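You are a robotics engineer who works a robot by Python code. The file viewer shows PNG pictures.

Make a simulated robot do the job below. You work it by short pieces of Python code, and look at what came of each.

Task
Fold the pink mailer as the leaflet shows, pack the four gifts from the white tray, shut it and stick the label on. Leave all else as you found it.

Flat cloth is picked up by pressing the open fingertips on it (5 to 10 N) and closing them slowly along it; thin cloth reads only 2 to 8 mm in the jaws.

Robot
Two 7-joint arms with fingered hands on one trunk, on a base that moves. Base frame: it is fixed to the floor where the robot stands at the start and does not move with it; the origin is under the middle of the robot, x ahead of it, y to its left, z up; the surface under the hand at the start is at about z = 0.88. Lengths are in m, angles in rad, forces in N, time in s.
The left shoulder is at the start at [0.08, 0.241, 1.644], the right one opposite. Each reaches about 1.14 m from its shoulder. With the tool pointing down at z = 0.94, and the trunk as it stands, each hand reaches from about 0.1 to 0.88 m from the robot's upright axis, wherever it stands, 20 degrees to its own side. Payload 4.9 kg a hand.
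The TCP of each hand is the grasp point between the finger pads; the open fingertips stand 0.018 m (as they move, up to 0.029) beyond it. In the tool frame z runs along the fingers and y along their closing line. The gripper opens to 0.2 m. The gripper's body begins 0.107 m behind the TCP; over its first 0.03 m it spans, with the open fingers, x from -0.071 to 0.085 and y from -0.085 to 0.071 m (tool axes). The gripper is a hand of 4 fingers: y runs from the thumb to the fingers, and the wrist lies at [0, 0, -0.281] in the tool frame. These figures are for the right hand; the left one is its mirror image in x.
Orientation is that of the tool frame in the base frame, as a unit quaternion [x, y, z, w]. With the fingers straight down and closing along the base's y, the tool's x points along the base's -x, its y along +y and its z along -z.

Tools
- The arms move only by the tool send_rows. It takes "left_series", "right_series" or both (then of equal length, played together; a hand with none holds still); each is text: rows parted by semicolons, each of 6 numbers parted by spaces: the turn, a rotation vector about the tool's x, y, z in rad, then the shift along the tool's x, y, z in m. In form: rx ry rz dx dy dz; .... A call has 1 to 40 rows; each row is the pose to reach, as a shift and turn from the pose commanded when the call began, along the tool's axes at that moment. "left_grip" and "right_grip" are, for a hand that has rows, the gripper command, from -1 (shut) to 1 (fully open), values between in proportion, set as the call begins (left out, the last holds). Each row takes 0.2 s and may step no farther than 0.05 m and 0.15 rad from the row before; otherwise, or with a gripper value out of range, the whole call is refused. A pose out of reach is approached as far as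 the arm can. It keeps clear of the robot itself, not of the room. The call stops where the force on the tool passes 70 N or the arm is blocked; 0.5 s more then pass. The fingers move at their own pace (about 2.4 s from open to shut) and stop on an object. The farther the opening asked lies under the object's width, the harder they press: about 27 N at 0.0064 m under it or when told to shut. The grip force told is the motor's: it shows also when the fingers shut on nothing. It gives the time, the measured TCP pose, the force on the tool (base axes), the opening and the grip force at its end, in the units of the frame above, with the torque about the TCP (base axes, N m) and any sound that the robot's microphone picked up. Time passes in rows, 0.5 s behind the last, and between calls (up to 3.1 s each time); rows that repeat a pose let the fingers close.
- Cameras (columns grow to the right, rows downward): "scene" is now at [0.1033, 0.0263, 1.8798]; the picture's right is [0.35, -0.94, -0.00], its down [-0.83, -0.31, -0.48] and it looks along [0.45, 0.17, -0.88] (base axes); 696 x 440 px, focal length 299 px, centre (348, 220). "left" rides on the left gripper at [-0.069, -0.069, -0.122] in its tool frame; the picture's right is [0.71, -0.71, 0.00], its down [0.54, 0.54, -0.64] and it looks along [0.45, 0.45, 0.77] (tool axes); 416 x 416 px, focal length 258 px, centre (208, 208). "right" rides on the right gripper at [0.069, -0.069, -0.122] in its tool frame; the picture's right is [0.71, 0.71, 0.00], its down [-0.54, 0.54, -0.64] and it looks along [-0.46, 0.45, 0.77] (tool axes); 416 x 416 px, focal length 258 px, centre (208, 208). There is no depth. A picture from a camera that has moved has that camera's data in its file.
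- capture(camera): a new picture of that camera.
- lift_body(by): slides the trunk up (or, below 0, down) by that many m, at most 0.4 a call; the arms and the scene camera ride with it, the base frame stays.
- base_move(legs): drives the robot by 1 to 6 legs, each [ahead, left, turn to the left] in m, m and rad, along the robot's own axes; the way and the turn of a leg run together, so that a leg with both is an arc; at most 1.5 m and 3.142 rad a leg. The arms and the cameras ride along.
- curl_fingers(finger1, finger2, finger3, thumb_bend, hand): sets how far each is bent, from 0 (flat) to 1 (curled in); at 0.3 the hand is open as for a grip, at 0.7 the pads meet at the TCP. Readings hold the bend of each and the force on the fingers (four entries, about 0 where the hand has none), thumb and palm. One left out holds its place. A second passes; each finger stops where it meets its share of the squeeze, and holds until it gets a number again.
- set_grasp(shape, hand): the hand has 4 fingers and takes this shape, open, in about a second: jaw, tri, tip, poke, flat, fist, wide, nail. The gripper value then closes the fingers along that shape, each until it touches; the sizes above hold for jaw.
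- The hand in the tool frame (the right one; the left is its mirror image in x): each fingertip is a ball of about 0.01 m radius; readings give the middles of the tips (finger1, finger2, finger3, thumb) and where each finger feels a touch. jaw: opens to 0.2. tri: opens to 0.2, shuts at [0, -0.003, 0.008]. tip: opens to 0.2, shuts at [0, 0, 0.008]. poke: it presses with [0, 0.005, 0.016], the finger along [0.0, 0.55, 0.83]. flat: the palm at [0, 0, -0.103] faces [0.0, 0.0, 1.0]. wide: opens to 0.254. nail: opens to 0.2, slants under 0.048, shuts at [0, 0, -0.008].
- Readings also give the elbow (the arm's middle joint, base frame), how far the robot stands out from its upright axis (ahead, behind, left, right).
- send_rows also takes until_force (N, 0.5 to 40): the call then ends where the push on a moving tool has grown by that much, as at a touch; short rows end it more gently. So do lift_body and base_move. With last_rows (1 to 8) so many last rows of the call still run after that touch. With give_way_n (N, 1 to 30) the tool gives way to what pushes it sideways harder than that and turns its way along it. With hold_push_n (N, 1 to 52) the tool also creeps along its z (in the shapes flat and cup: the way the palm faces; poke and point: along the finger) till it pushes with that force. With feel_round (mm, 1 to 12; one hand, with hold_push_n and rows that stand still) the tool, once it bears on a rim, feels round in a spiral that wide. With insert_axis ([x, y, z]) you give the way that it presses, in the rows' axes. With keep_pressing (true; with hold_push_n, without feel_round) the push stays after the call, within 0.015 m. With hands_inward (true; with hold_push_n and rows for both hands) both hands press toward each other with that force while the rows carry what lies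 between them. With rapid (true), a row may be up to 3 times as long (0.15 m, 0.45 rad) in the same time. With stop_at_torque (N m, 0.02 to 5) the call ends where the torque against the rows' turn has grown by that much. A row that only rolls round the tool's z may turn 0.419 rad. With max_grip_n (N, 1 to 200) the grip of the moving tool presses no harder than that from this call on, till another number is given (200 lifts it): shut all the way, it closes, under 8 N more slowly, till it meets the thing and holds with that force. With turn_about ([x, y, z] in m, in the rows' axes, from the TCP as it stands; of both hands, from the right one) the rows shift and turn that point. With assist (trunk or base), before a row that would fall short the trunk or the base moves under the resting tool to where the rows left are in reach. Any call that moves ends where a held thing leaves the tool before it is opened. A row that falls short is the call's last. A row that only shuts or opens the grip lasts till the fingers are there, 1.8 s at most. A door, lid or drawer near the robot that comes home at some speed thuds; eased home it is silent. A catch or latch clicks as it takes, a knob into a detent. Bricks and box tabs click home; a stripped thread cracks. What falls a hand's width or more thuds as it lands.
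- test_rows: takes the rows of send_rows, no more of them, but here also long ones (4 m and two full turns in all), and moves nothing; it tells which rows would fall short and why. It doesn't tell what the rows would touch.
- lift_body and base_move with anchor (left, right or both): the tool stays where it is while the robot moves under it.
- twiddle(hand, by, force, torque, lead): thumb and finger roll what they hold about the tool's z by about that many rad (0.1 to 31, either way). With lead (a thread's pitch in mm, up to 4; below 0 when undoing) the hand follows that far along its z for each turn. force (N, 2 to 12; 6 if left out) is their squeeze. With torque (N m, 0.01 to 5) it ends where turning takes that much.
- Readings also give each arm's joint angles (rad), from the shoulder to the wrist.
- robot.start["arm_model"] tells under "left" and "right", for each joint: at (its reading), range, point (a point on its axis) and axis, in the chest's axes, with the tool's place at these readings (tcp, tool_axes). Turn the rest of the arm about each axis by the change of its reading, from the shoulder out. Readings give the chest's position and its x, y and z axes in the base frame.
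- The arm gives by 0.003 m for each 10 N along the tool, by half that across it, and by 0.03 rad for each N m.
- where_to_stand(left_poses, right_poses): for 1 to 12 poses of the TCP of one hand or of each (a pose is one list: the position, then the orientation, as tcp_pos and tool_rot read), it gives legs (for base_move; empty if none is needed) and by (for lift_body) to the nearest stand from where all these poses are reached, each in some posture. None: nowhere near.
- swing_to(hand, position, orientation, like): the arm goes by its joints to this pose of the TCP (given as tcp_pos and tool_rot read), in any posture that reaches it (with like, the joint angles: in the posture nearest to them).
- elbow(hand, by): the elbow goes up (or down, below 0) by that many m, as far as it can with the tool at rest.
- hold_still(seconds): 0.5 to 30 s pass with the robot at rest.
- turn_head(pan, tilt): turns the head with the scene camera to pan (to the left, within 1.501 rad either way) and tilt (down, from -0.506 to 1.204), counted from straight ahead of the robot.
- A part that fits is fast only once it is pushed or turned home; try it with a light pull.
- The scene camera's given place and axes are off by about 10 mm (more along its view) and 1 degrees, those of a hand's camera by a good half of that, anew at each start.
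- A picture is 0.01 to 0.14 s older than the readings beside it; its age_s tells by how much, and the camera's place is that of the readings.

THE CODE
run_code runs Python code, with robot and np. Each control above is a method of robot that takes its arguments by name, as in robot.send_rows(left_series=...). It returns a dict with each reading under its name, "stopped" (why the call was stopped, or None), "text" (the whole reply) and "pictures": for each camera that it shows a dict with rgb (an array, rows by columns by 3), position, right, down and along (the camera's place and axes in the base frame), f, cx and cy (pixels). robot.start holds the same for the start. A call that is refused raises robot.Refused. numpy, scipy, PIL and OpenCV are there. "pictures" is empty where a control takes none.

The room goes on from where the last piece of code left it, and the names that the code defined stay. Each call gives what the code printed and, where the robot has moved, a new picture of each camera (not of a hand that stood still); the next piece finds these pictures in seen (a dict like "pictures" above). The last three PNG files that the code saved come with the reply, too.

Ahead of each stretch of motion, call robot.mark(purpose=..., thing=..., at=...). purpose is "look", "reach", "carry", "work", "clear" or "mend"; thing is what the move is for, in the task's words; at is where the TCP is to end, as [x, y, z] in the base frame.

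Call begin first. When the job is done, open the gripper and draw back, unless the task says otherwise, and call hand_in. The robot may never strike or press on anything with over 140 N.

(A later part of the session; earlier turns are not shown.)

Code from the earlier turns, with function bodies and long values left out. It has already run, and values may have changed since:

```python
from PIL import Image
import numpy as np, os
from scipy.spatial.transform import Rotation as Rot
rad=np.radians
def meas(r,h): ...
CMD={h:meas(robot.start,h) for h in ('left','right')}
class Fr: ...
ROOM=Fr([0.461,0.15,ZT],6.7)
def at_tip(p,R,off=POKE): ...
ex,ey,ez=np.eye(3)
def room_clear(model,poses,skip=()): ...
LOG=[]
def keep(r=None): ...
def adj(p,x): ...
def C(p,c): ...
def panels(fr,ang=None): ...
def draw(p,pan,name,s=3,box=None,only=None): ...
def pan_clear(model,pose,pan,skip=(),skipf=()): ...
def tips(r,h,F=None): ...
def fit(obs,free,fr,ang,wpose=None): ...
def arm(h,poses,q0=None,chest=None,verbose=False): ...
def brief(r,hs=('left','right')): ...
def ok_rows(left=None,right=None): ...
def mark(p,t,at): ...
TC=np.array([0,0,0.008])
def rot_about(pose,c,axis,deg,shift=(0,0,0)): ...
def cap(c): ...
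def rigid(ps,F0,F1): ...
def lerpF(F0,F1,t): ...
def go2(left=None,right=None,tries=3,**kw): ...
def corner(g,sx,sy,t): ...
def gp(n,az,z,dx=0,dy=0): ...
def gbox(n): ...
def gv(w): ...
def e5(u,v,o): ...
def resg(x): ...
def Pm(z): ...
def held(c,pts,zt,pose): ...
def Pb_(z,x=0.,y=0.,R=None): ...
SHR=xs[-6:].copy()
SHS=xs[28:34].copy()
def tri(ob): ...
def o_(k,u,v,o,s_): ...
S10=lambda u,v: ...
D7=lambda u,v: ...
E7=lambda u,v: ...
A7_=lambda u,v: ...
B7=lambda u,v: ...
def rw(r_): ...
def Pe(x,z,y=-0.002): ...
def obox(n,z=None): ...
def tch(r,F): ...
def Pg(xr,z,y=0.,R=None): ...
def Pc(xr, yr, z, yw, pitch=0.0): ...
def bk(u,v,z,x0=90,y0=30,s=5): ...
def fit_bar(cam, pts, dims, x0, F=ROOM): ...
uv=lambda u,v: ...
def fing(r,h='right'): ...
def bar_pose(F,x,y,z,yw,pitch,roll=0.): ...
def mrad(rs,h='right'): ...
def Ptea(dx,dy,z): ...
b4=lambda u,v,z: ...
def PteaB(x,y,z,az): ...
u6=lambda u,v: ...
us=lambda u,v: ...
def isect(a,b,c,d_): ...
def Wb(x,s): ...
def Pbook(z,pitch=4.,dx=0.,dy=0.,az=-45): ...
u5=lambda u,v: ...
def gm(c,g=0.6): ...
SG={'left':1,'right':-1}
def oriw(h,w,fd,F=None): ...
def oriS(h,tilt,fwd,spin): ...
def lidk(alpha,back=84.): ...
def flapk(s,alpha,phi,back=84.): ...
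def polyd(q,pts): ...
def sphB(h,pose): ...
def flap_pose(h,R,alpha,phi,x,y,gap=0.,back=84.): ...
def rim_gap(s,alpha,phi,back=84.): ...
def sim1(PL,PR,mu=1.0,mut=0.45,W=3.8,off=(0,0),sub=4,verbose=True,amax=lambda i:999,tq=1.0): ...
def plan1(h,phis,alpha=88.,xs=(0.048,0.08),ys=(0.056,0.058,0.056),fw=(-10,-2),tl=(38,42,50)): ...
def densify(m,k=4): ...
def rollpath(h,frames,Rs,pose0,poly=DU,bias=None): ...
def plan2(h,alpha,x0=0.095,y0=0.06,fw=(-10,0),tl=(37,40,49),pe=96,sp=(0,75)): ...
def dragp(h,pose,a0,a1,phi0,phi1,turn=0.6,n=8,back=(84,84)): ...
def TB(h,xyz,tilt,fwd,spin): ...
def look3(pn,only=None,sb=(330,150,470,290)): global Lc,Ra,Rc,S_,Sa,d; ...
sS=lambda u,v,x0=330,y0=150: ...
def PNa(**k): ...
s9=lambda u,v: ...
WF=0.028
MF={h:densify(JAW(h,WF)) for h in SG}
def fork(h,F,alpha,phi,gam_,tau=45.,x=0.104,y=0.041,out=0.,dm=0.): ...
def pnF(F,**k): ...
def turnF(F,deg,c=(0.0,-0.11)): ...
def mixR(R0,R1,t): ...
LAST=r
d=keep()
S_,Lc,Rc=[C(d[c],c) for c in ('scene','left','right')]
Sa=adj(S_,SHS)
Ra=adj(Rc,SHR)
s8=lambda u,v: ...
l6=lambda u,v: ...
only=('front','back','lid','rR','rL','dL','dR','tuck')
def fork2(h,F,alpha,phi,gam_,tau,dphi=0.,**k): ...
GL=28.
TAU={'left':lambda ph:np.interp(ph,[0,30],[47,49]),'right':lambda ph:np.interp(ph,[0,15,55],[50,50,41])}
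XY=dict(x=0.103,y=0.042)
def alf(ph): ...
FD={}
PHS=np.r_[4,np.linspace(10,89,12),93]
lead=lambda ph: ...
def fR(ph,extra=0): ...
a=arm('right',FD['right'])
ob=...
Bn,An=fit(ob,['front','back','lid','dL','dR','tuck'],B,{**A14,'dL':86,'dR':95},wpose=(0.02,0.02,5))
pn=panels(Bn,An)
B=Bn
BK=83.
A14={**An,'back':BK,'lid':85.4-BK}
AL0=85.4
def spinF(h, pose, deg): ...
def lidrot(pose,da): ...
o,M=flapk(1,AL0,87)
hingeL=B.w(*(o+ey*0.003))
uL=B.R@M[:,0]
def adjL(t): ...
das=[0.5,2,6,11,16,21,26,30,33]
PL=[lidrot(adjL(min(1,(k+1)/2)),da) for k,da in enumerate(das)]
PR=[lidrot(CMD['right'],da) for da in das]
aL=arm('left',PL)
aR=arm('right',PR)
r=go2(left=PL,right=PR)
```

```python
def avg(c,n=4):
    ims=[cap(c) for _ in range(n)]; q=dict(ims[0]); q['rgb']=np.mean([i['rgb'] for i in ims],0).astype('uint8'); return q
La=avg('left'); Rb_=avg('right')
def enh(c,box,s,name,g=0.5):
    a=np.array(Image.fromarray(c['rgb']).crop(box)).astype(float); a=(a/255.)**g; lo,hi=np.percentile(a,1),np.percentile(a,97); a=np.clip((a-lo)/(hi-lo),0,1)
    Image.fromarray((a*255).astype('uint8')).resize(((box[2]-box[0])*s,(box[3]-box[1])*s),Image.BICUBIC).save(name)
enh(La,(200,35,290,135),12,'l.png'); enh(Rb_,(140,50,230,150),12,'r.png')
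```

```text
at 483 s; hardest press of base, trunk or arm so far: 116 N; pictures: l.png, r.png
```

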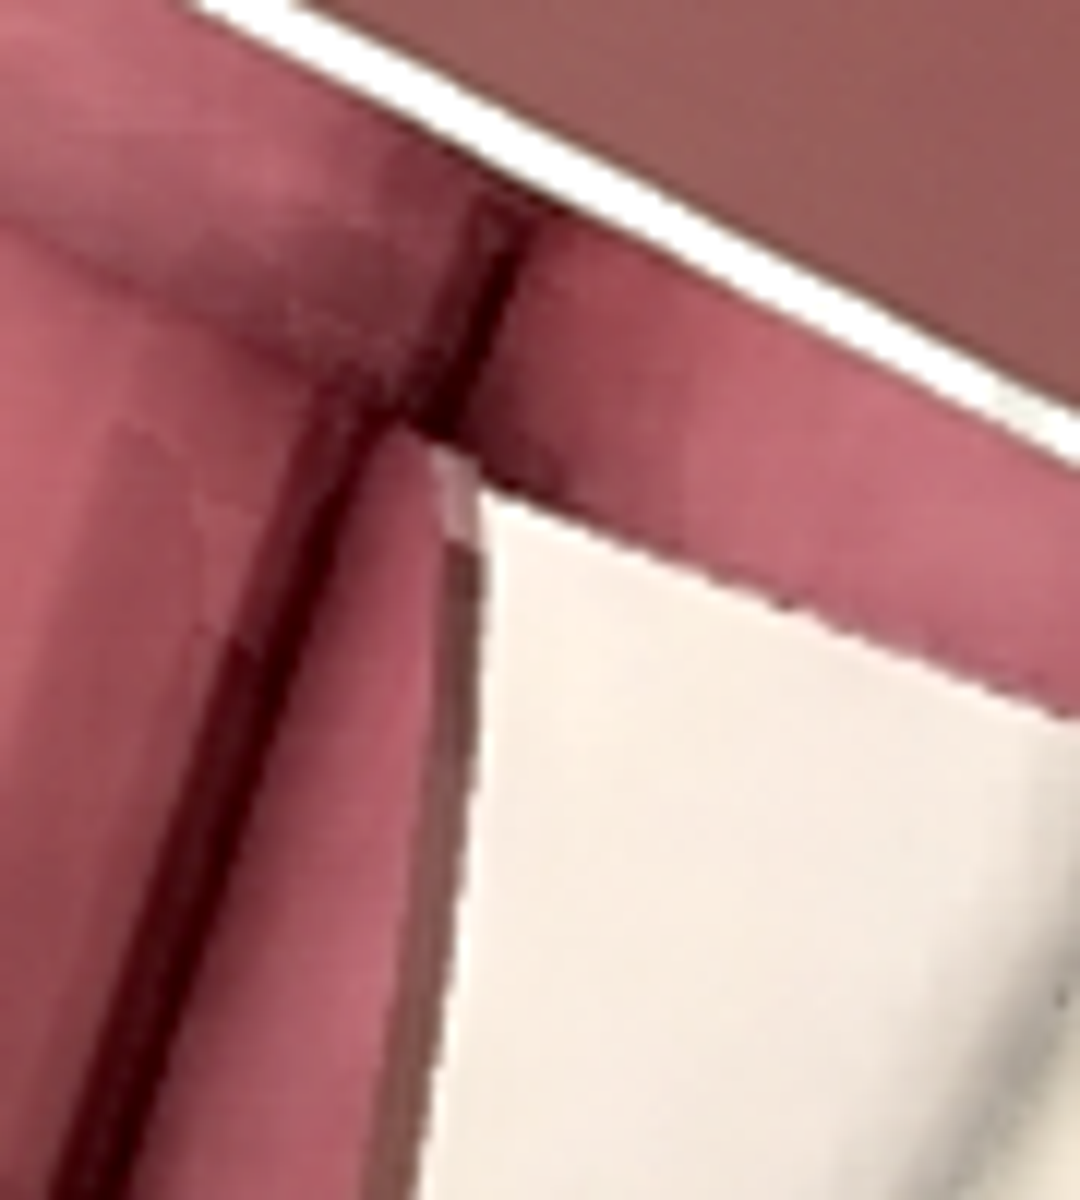

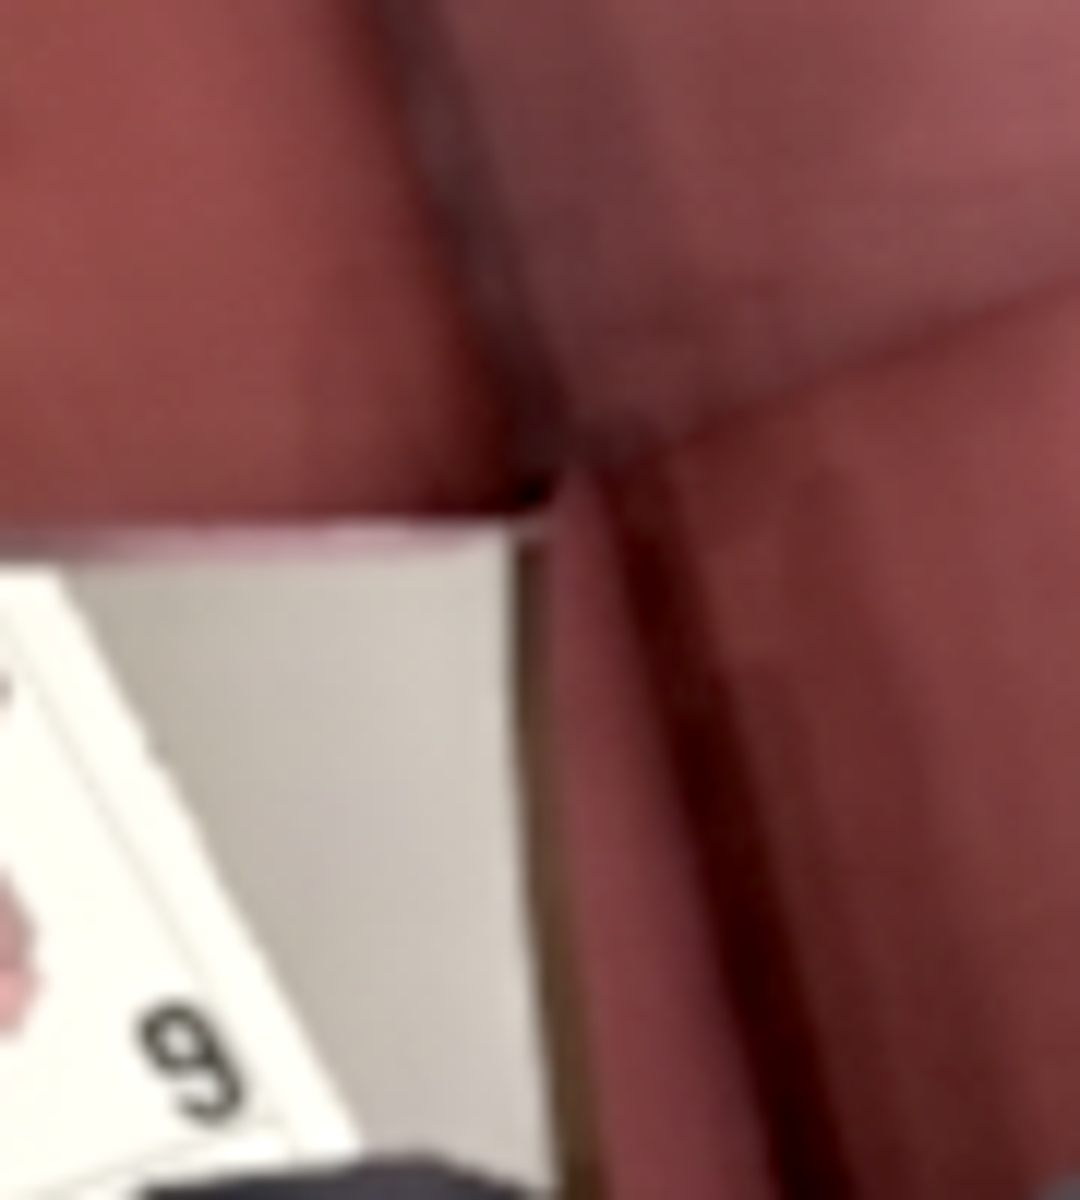

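```python
r=robot.hold_still(seconds=1.0); LAST=r
for h in SG: print(h,(np.array(r[h+'_mean force'])@B.R).round(2),(np.array(r[h+'_moment'])@B.R).round(2),r[h+'_finger forces'])
d0=d; d=keep(); S_,Lc,Rc=[C(d[c],c) for c in ('scene','left','right')]; Sa=adj(S_,SHS); Ra=adj(Rc,SHR)
print('change in left picture',np.abs(d['left']['rgb'].astype(float)-d0['left']['rgb']).mean())
ob=[(Sa,*s8(385,465),'tuck',(0.067,0.098)),(Sa,*s8(908,517),'tuck',(0.067,-0.098)),(Sa,*s8(565,885),'front',(-0.077,0)),
    (Ra,642/3,733/3,'dR',(0.12,-0.068)),(Ra,703/3,803/3,'lid',(0.149,-0.1075)),(Ra,575/3,262/3,'lid',(0,-0.1075)),(Ra,62/3,275/3,'front',(-0.077,-0.1165)),(Ra,165/3,295/3,'rR',(-0.072,0)),
    (Lc,688/3,448/3,'dL',(0.068,0.068)),(Lc,600/3,722/3,'dL',(0.12,0.068)),(Lc,688/3,203/3,'lid',(0,0.1075)),(Lc,1172/3,370/3,'front',(-0.077,0.1165)),(Lc,1048/3,352/3,'rL',(-0.072,0))]
Bn,An=fit(ob,['front','back','lid','dL','dR'],B,{**A14,'dL':92,'dR':97,'lid':30},wpose=(0.004,0.004,1)); print(ROOM.b(Bn.c).round(4),Bn.deg)
pn=panels(Bn,An)
draw(gm(Ra),pn,'r.png',s=3,only=only); draw(gm(Lc),pn,'l.png',s=3,only=only)
for h,n_ in (('left','dL'),('right','dR')):
    print(h,((tips(LAST,h)-pn[n_][1][:3,3])@pn[n_][1][:3,:3]).round(4).tolist())
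```

```text
left [ 0.02 -0.06  3.98] [ 0.17 -0.01 -0.04] [0.1, 4.4, 0.0, 0.0, 4.2, 0.0]
right [-0.25 -1.35 -0.2 ] [-0.   -0.02 -0.01] [0.0, 0.0, 0.0, 0.0, 0.9, 0.1]
change in left picture 4.460419363288954
shift [ 0.0007 -0.0012  0.9439] {'front': np.float64(84.2), 'back': np.float64(92.2), 'lid': np.float64(18.3), 'dL': np.float64(89.6), 'dR': np.float64(98.4)} res [ 0.6  0.2 -0.7 -0.  -1.2 -1.5 -0.1 -0.4 -0.9 -1.4 -1.5 -0.3  0.3 -1.7 -0.1 -0.5  0.5 -0.2 -0.5  0.6  0.7 -3.5  1.5 -3.6  2.3 -1.9]
[ 0.1248 -0.1641  0.0013] 14.54801135401931
left [[0.0869, 0.0442, 0.0198], [0.1143, 0.0286, 0.0064], [0.1023, 0.0381, -0.0253], [0.0762, 0.0528, -0.0115]]
right [[0.0837, -0.0578, 0.022], [0.1076, -0.038, 0.013], [0.1001, -0.0431, -0.0184], [0.0745, -0.0631, -0.0102]]
at 484 s; hardest press of base, trunk or arm so far: 116 N; pictures: scene, r.png, l.png
```

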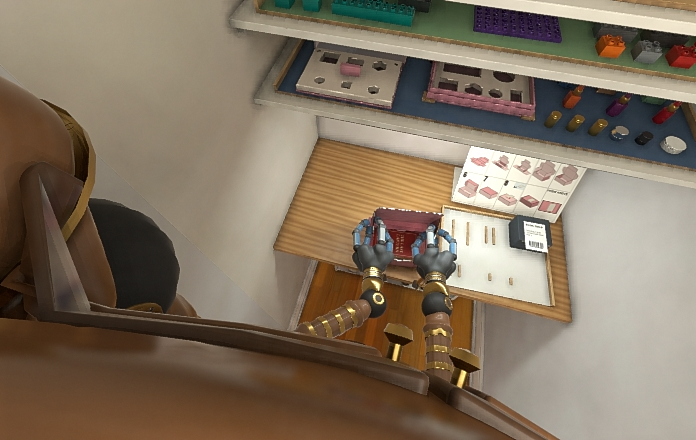

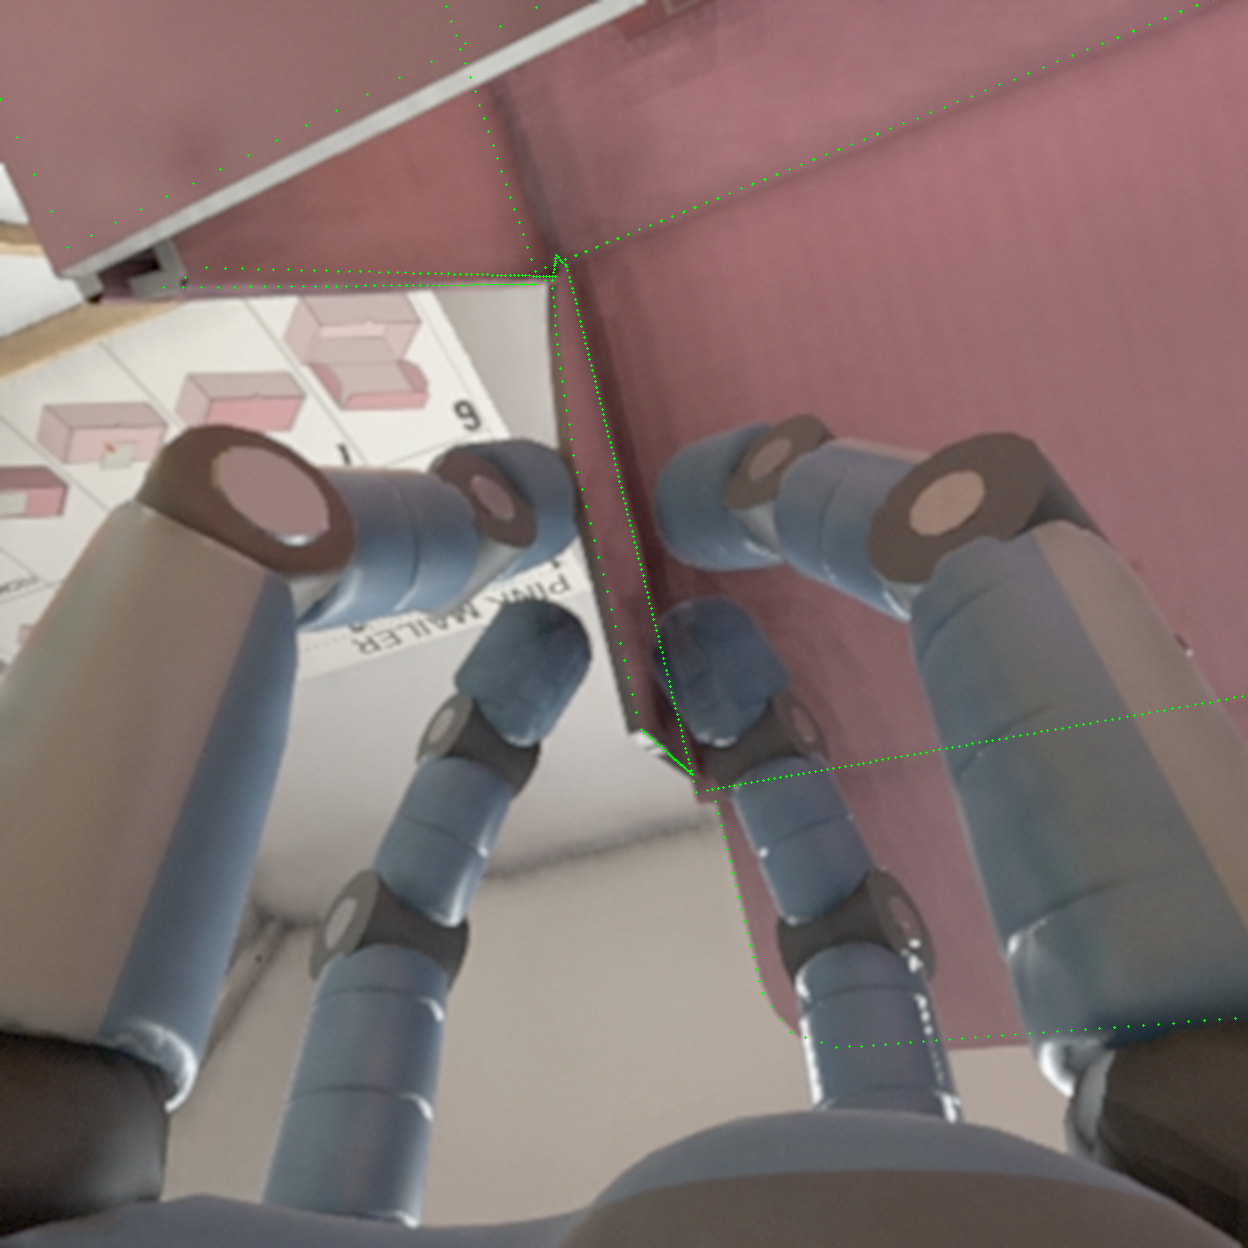

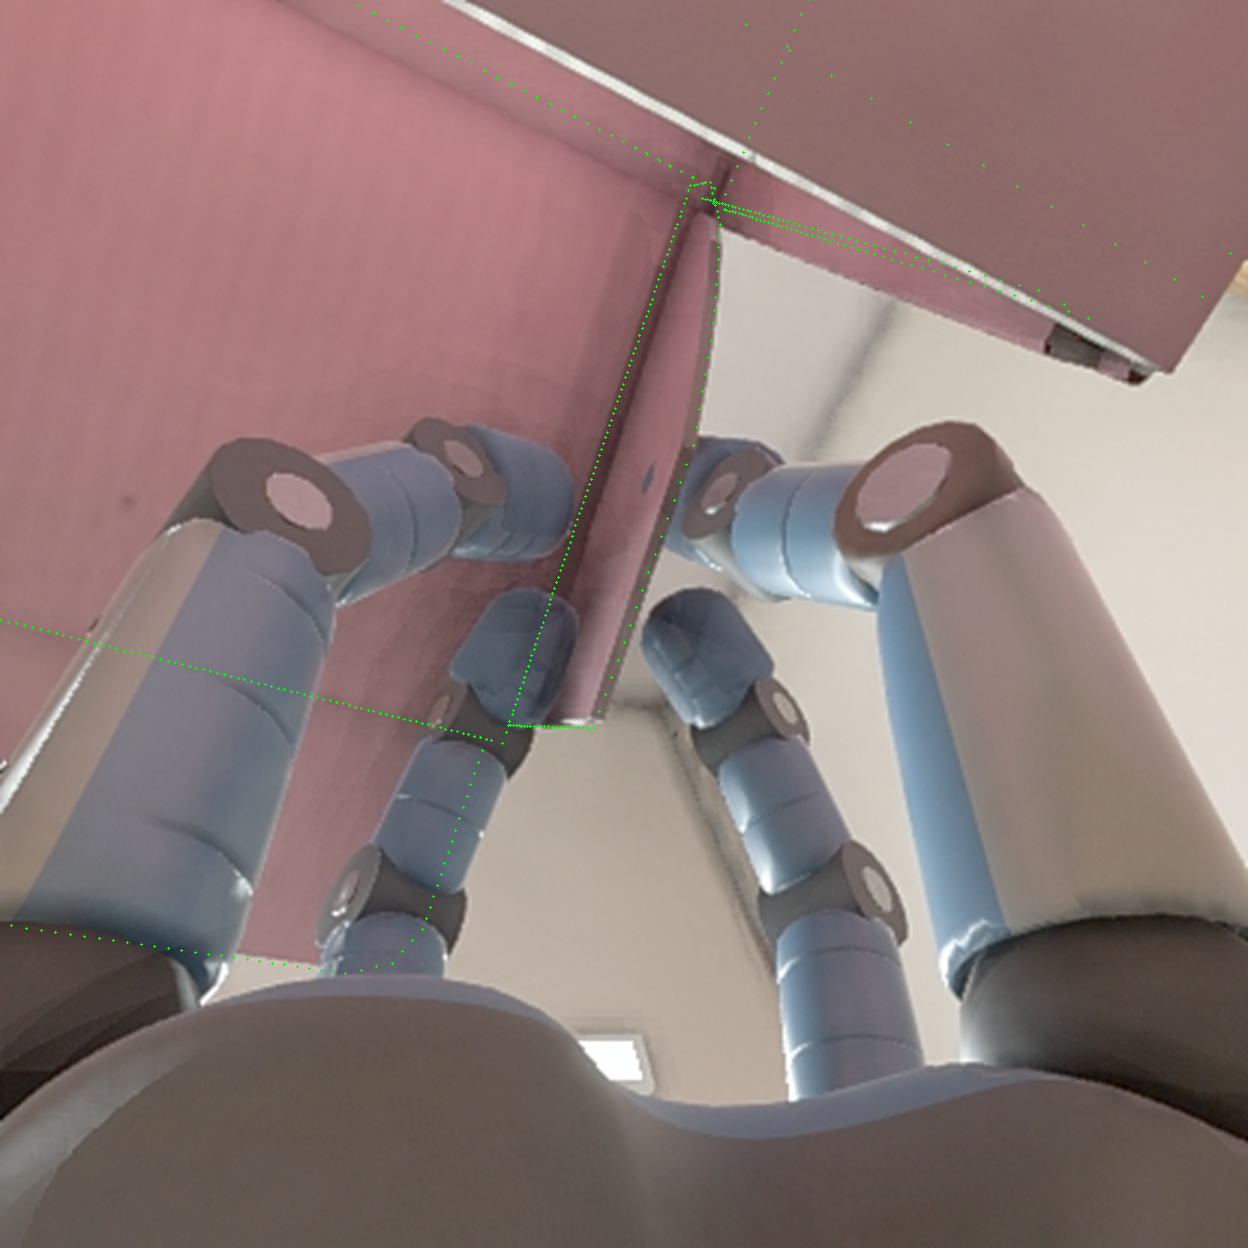

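```python
B=Fr(Bn.c,Bn.deg-0.4); BK=91.; AL1=110.5; A14={**An,'back':BK,'lid':AL1-BK}; PN=PNa()
for f_,dv in ((lidk,(BK,)),(flapk,(BK,)),(flap_pose,(0.,BK)),(rim_gap,(BK,))): f_.__defaults__=dv
def lidmove(pose,da,turn):
    c=pose[0]+pose[1]@TC; c2=lidrot((c,pose[1]),da)[0]; return at_tip(c2,lidrot(pose,turn)[1],TC)
o,M=flapk(1,AL1,90); hingeL=B.w(*(o+ey*0.003)); uL=B.R@M[:,0]
L0=rot_about(CMD['left'],hingeL,uL,3.0)
das=[0.,2.5,6,10,13]
PL=[lidmove(L0,da,da*0.3) for da in das]; PR=[lidmove(CMD['right'],da,da*0.2) for da in das]
offL=meas(LAST,'left')[0]-CMD['left'][0]; offR=meas(LAST,'right')[0]-CMD['right'][0]
for h,P,of in (('left',PL,offL),('right',PR,offR)):
    print(h,arm(h,P),[pan_clear(MF[h],(p[0]+of,p[1]),PNa(dL=93,dR=97,lid=AL1+da-BK),skip=('dL','dR')) for p,da in zip(P,das)][::2])
print([(tk,pan_clear(MF['left'],(PL[-1][0]+offL,PL[-1][1]),{'tuck':PNa(lid=AL1+13-BK,tuck=tk)['tuck']})[0]) for tk in (30,40,50,60)])
assert ok_rows(left=PL,right=PR)
r=go2(left=PL+[PL[-1]]*2,right=PR+[PR[-1]]*2); brief(r)
for h in SG: print(h,(np.array(r[h+'_mean force'])@B.R).round(2),(np.array(r[h+'_moment'])@B.R).round(2),(meas(r,h)[0]-CMD[h][0]).round(4))
look3(PNa(dL=93,dR=97,lid=AL1+13-BK),sb=(330,150,490,290))
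```

```text
left {'margin': (0.91, 6, 4), 'err': np.float64(0.0), 'wall': np.float64(0.101), 'furn': np.float64(0.187), 'q': array([-0.39, -0.15, -0.33,  1.22, -1.76, -1.1 ,  1.73])} [(0.0127, 'sL', 'thp'), (0.0031, 'sL', 'thp'), (-0.0072, 'sL', 'thm')]
right {'margin': (0.79, 2, 4), 'err': np.float64(0.0001), 'wall': np.float64(0.397), 'furn': np.float64(0.203), 'q': array([ 0.5 , -0.36, -0.49,  1.45, -0.93,  0.21,  0.26])} [(0.0181, 'sR', 'thp'), (0.0093, 'sR', 'thm'), (-0.0016, 'sR', 'thm')]
[(30, 0.0148), (40, 0.0062), (50, -0.003), (60, -0.0142)]
t 487.2 stopped None
  left [0.5615, 0.1005, 1.025] F [6.7, 4.1, 26.2] ff [0.0, 4.8, 0.0, 0.0, 27.6, 0.0] w 0.0277 q [-0.379, -0.18, -0.328, 1.292, -1.735, -1.072, 1.655] elb [0.0364, 0.2439, 1.2782]
  right [0.6021, -0.0997, 1.011] F [-1.0, -2.6, 4.3] ff [0.0, 0.0, 0.0, 0.0, 4.3, 0.0] w 0.027 q [0.234, -0.332, -0.339, 1.475, -0.442, 0.14, -0.138] elb [-0.0233, -0.2019, 1.2919]
left [ 6.56  2.13 24.16] [ 0.63  1.   -0.2 ] [ 0.0007 -0.0011  0.011 ]
right [-0.51 -1.32  3.59] [-0.14  0.2   0.04] [-0.0022 -0.0013  0.0013]
at 487 s; hardest press of base, trunk or arm so far: 116 N; pictures: scene, right, left, s.png, r.png, l.png
```

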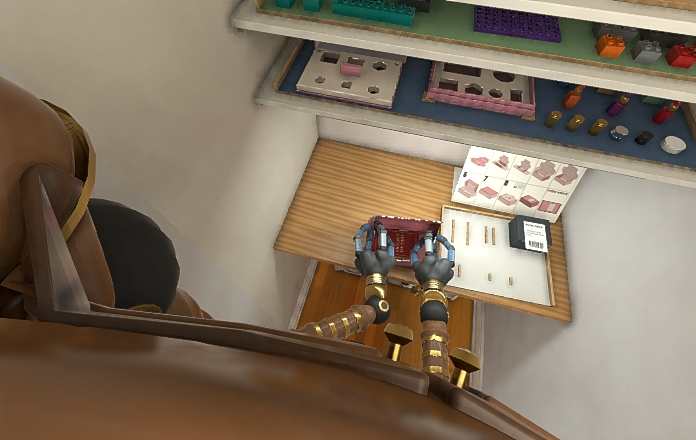

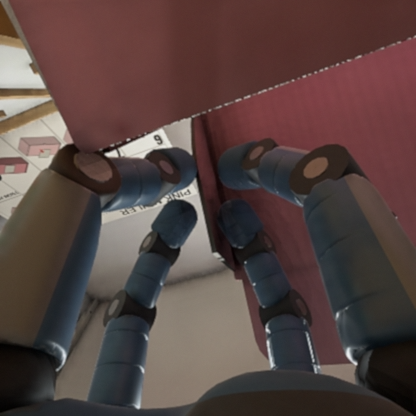

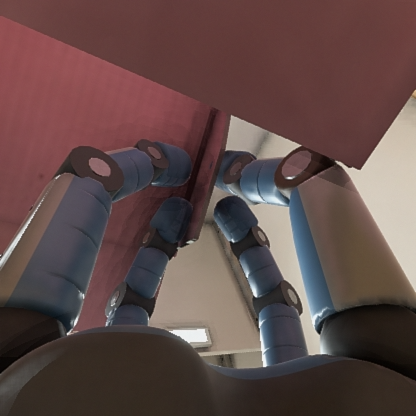

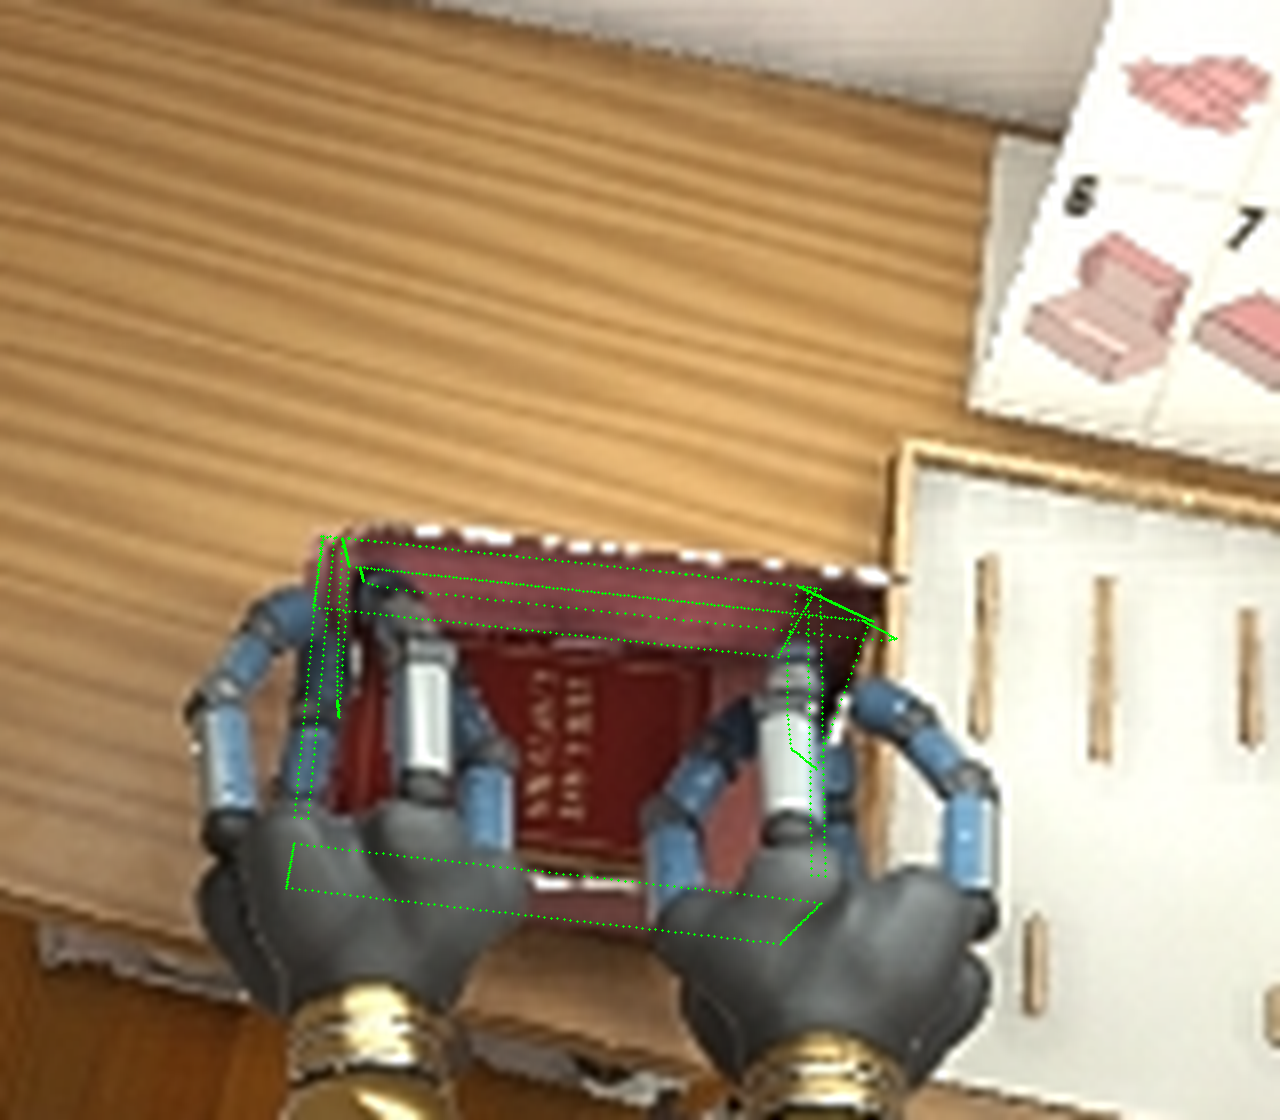

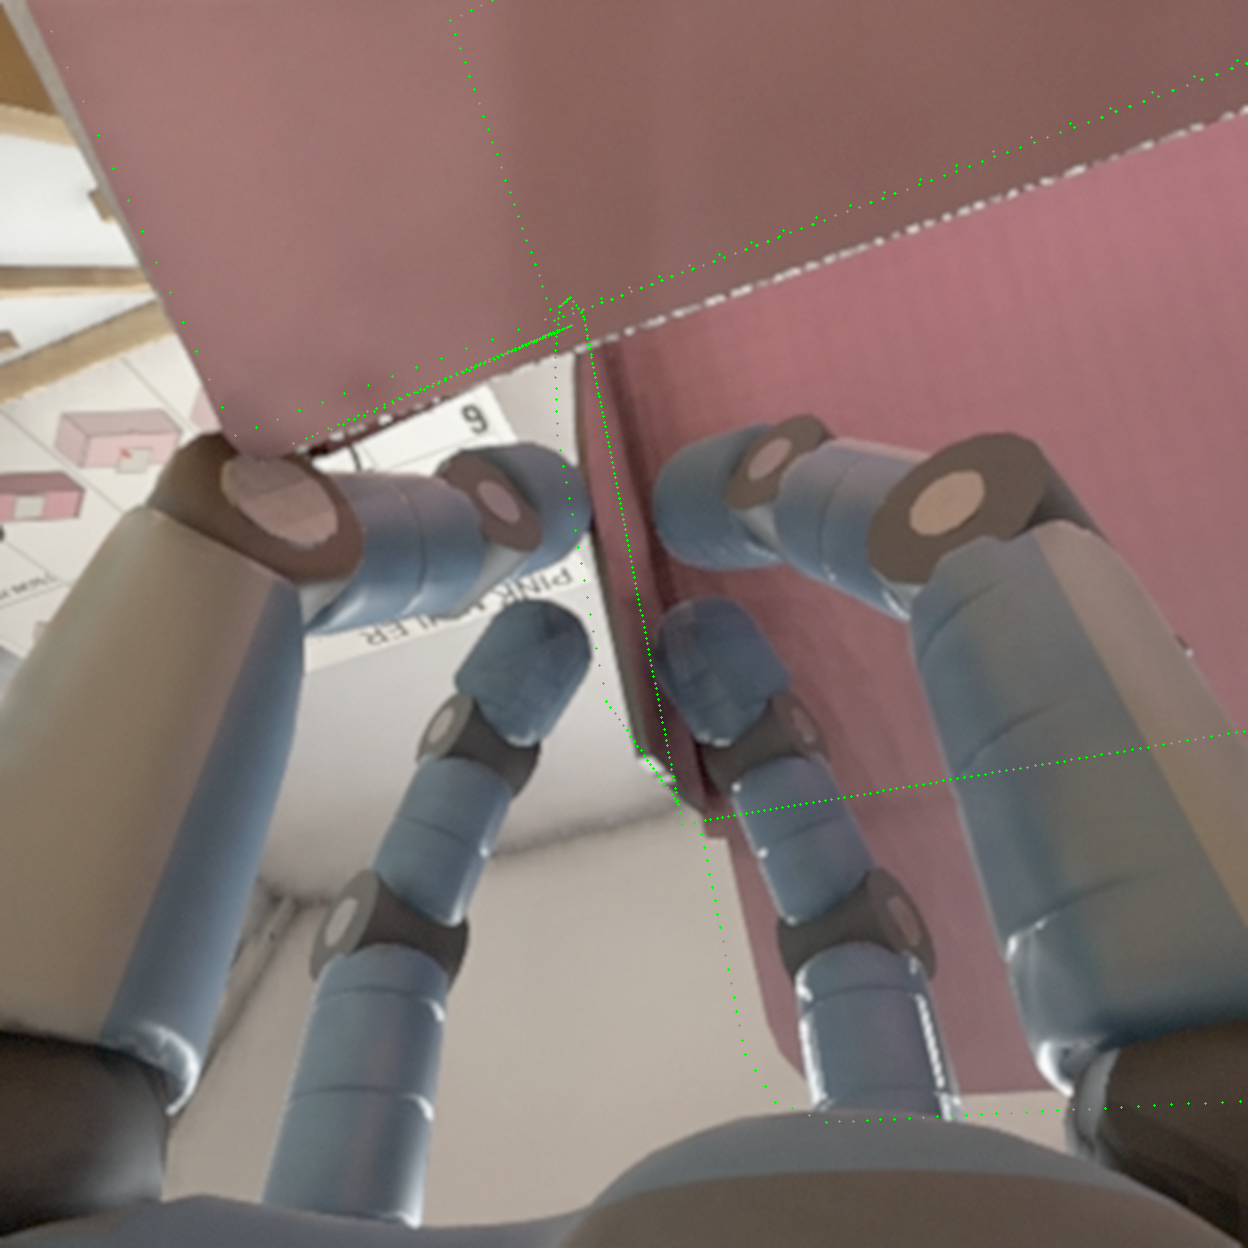

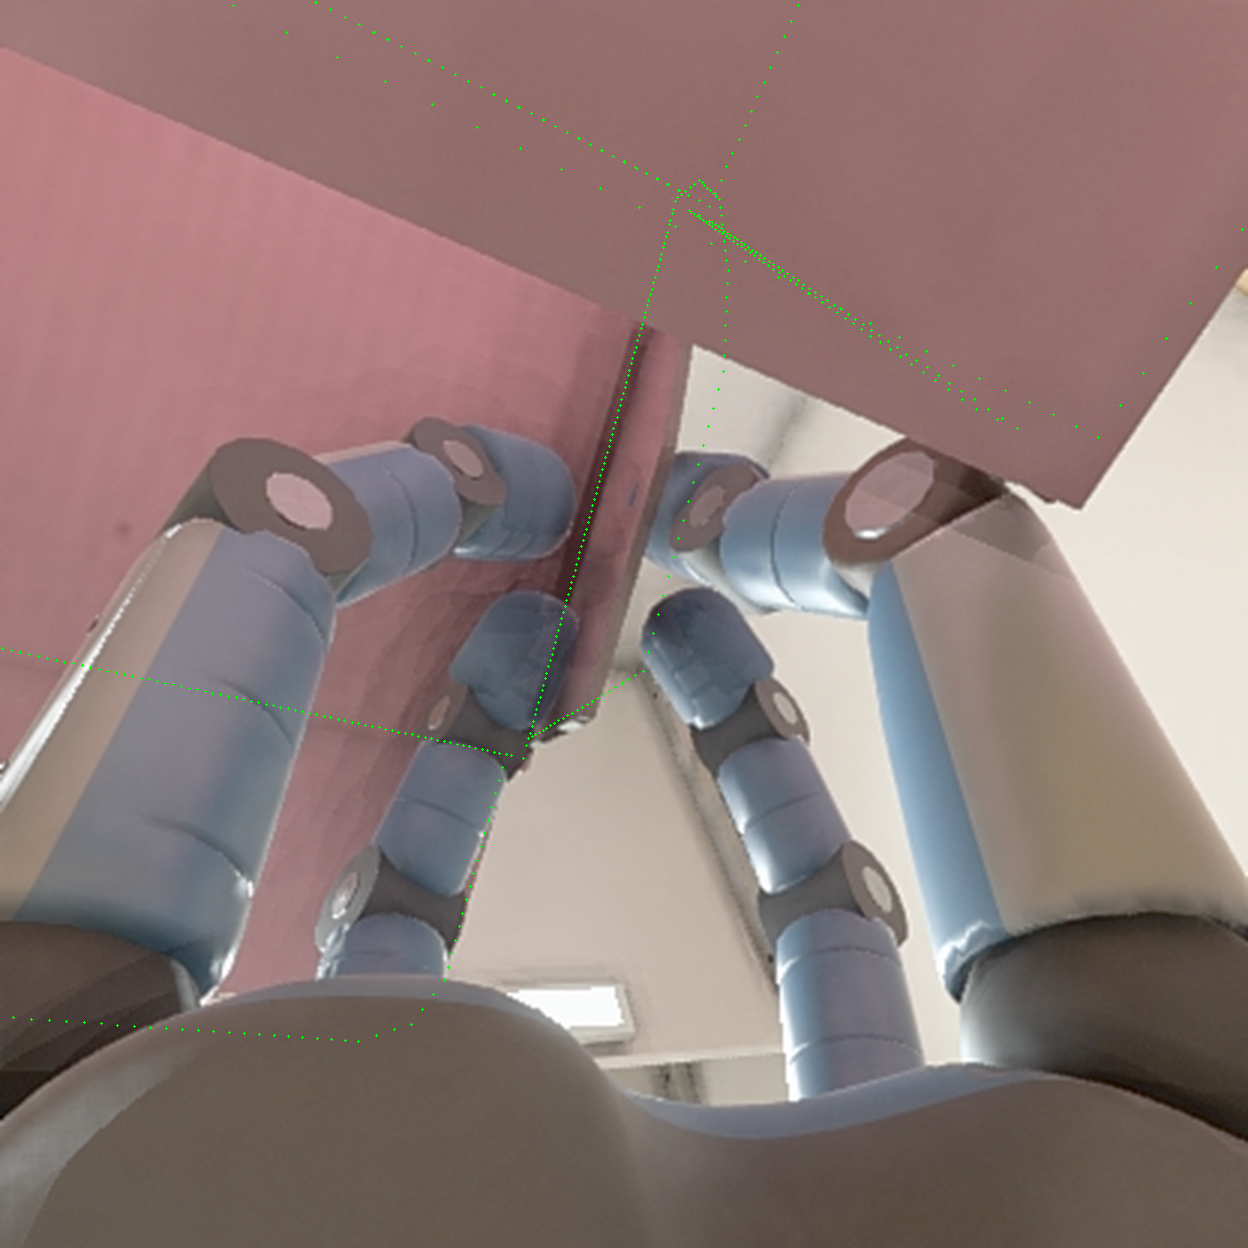

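```python
r=LAST if isinstance(LAST,dict) else LOG[-1]
brief(r); print(r['text'])
for k,p in (('scene',robot.capture(camera='scene')),('left',robot.capture(camera='left')),('right',robot.capture(camera='right'))):
    pic=p['pictures'][k]
    from PIL import Image
    Image.fromarray(pic['rgb']).resize((pic['rgb'].shape[1]*2,pic['rgb'].shape[0]*2),Image.LANCZOS).save(k+'_now.png')
```

```text
t 487.2 stopped None
  left [0.5615, 0.1005, 1.025] F [6.7, 4.1, 26.2] ff [0.0, 4.8, 0.0, 0.0, 27.6, 0.0] w 0.0277 q [-0.379, -0.18, -0.328, 1.292, -1.735, -1.072, 1.655] elb [0.0364, 0.2439, 1.2782]
  right [0.6021, -0.0997, 1.011] F [-1.0, -2.6, 4.3] ff [0.0, 0.0, 0.0, 0.0, 4.3, 0.0] w 0.027 q [0.234, -0.332, -0.339, 1.475, -0.442, 0.14, -0.138] elb [-0.0233, -0.2019, 1.2919]
time: 487.2
left_tcp_pos: [0.5615, 0.1005, 1.025]
left_tool_rot: [0.534, 0.528, 0.6, 0.276]
left_force: [6.7, 4.1, 26.2]
left_mean force: [5.84, 3.67, 24.16]
left_moment: [0.37, 1.12, -0.2]
left_grip_width: 0.0277
left_grip_force: 0.0
left_shape: jaw
left_bend: [0.64, 0.64, 0.65, 0.65]
left_finger forces: [0.0, 4.8, 0.0, 0.0, 27.6, 0.0]
left_fingertips: [[-0.0239, -0.0001, 0.0078], [-0.0003, 0.0247, 0.0079], [0.0241, -0.0006, 0.0076], [0.0005, -0.0196, 0.0069]]
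left_touch: [-, [0.0072, 0.0207, 0.0078], -, [-0.0041, -0.0731, -0.0451]]
left_joint angles: [-0.379, -0.18, -0.328, 1.292, -1.735, -1.072, 1.655]
left_elbow: [0.0364, 0.2439, 1.2782]
right_tcp_pos: [0.6021, -0.0997, 1.011]
right_tool_rot: [0.363, 0.711, 0.367, 0.479]
right_force: [-1.0, -2.6, 4.3]
right_mean force: [-0.17, -1.4, 3.59]
right_moment: [-0.18, 0.16, 0.04]
right_grip_width: 0.027
right_grip_force: 0.2
right_shape: jaw
right_bend: [0.65, 0.65, 0.65, 0.65]
right_finger forces: [0.0, 0.0, 0.0, 0.0, 4.3, 0.0]
right_fingertips: [[0.0229, 0.0006, 0.0081], [-0.0001, 0.0233, 0.0082], [-0.0231, 0.0001, 0.0075], [0.0001, -0.0229, 0.0077]]
right_touch: [-, -, -, [0.0064, -0.0667, -0.0351]]
right_joint angles: [0.234, -0.332, -0.339, 1.475, -0.442, 0.14, -0.138]
right_elbow: [-0.0233, -0.2019, 1.2919]
left joints allow a turn about the tool's z of: [4.712, -1.222]
right joints allow a turn about the tool's z of: [4.538, -0.175]
trunk travel left (down, up): [-0.742, 0.098]
robot x, y, heading: [0.0014, 0.0, -0.001]
stands out: [0.63, 0.3, 0.342, 0.335]
chest position: [0.0006, 0.001, 1.724]
chest axes: [[1.0, 0.0, -0.0004], [0.0, 1.0, 0.0001], [0.0004, -0.0001, 1.0]]
head pan, tilt: [0.354, 1.073]
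hardest press of base, trunk or arm so far: 116 N
stops so far: 2, the hardest at 78 N
at 487 s; hardest press of base, trunk or arm so far: 116 N; pictures: scene_now.png, left_now.png, right_now.png
```

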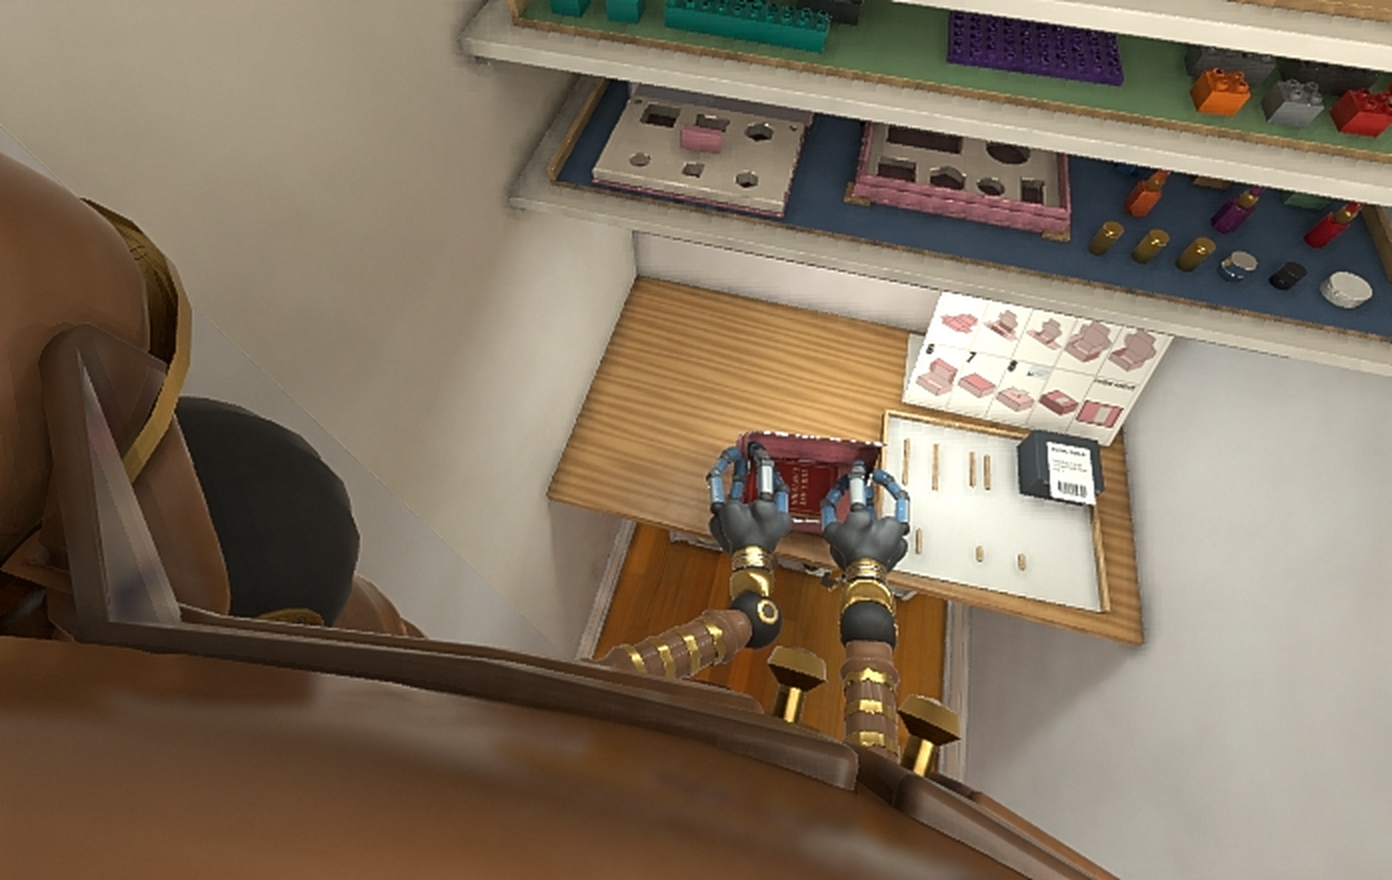

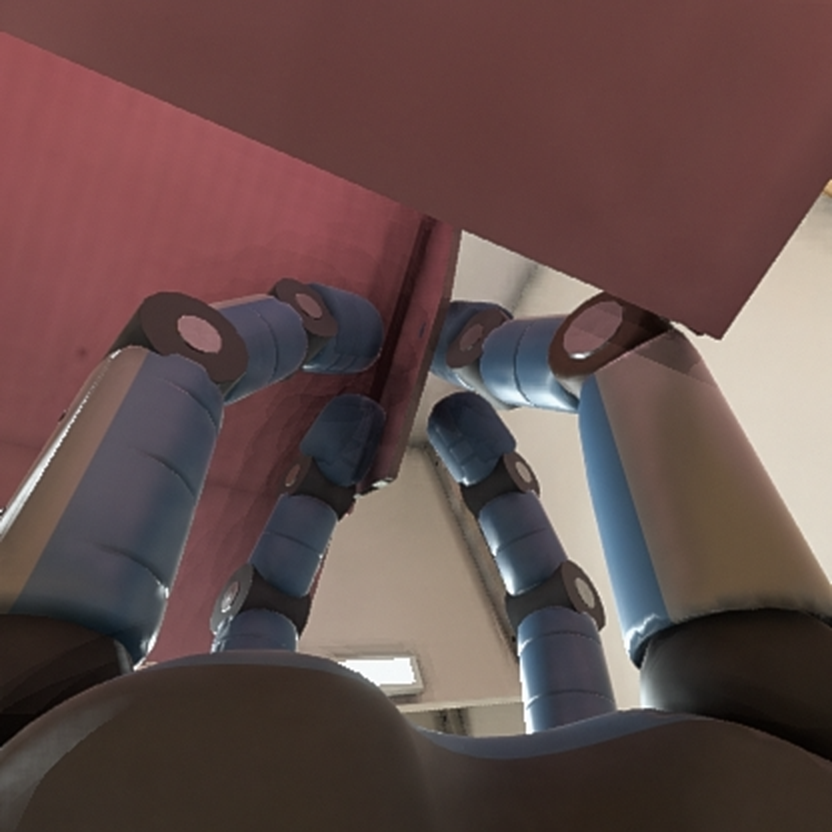

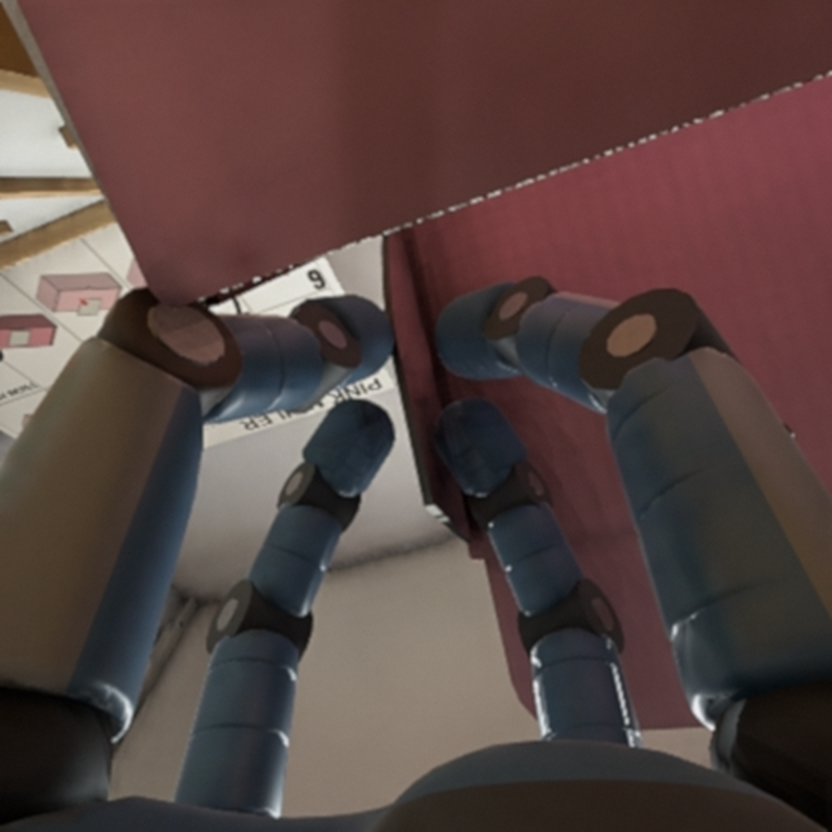

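```python
print(BK, B.c, B.deg)
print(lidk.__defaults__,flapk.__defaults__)
pn=PNa(lid=117-91,dL=93,dR=97)
look3(pn,None)
for h in ('left','right'):
    print(h,tips(LAST,h,B).round(4)); m=meas(LAST,h); print(' tcp',B.b(m[0]).round(4),'axes in B\n',(B.R.T@m[1]).round(2),' cmd',B.b(CMD[h][0]).round(4))
```

```text
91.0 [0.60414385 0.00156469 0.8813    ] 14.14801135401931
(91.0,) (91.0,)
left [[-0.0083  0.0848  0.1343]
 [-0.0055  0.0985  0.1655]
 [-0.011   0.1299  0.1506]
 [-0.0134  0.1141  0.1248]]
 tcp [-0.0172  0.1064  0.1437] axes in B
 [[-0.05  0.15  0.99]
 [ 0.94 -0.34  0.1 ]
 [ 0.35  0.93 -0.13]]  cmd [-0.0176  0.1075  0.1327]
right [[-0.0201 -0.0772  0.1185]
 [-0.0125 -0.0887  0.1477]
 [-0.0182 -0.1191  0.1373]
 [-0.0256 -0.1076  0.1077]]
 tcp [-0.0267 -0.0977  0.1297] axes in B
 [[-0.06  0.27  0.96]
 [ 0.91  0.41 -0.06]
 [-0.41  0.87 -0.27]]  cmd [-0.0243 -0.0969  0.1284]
at 487 s; hardest press of base, trunk or arm so far: 116 N; pictures: s.png, r.png, l.png
```

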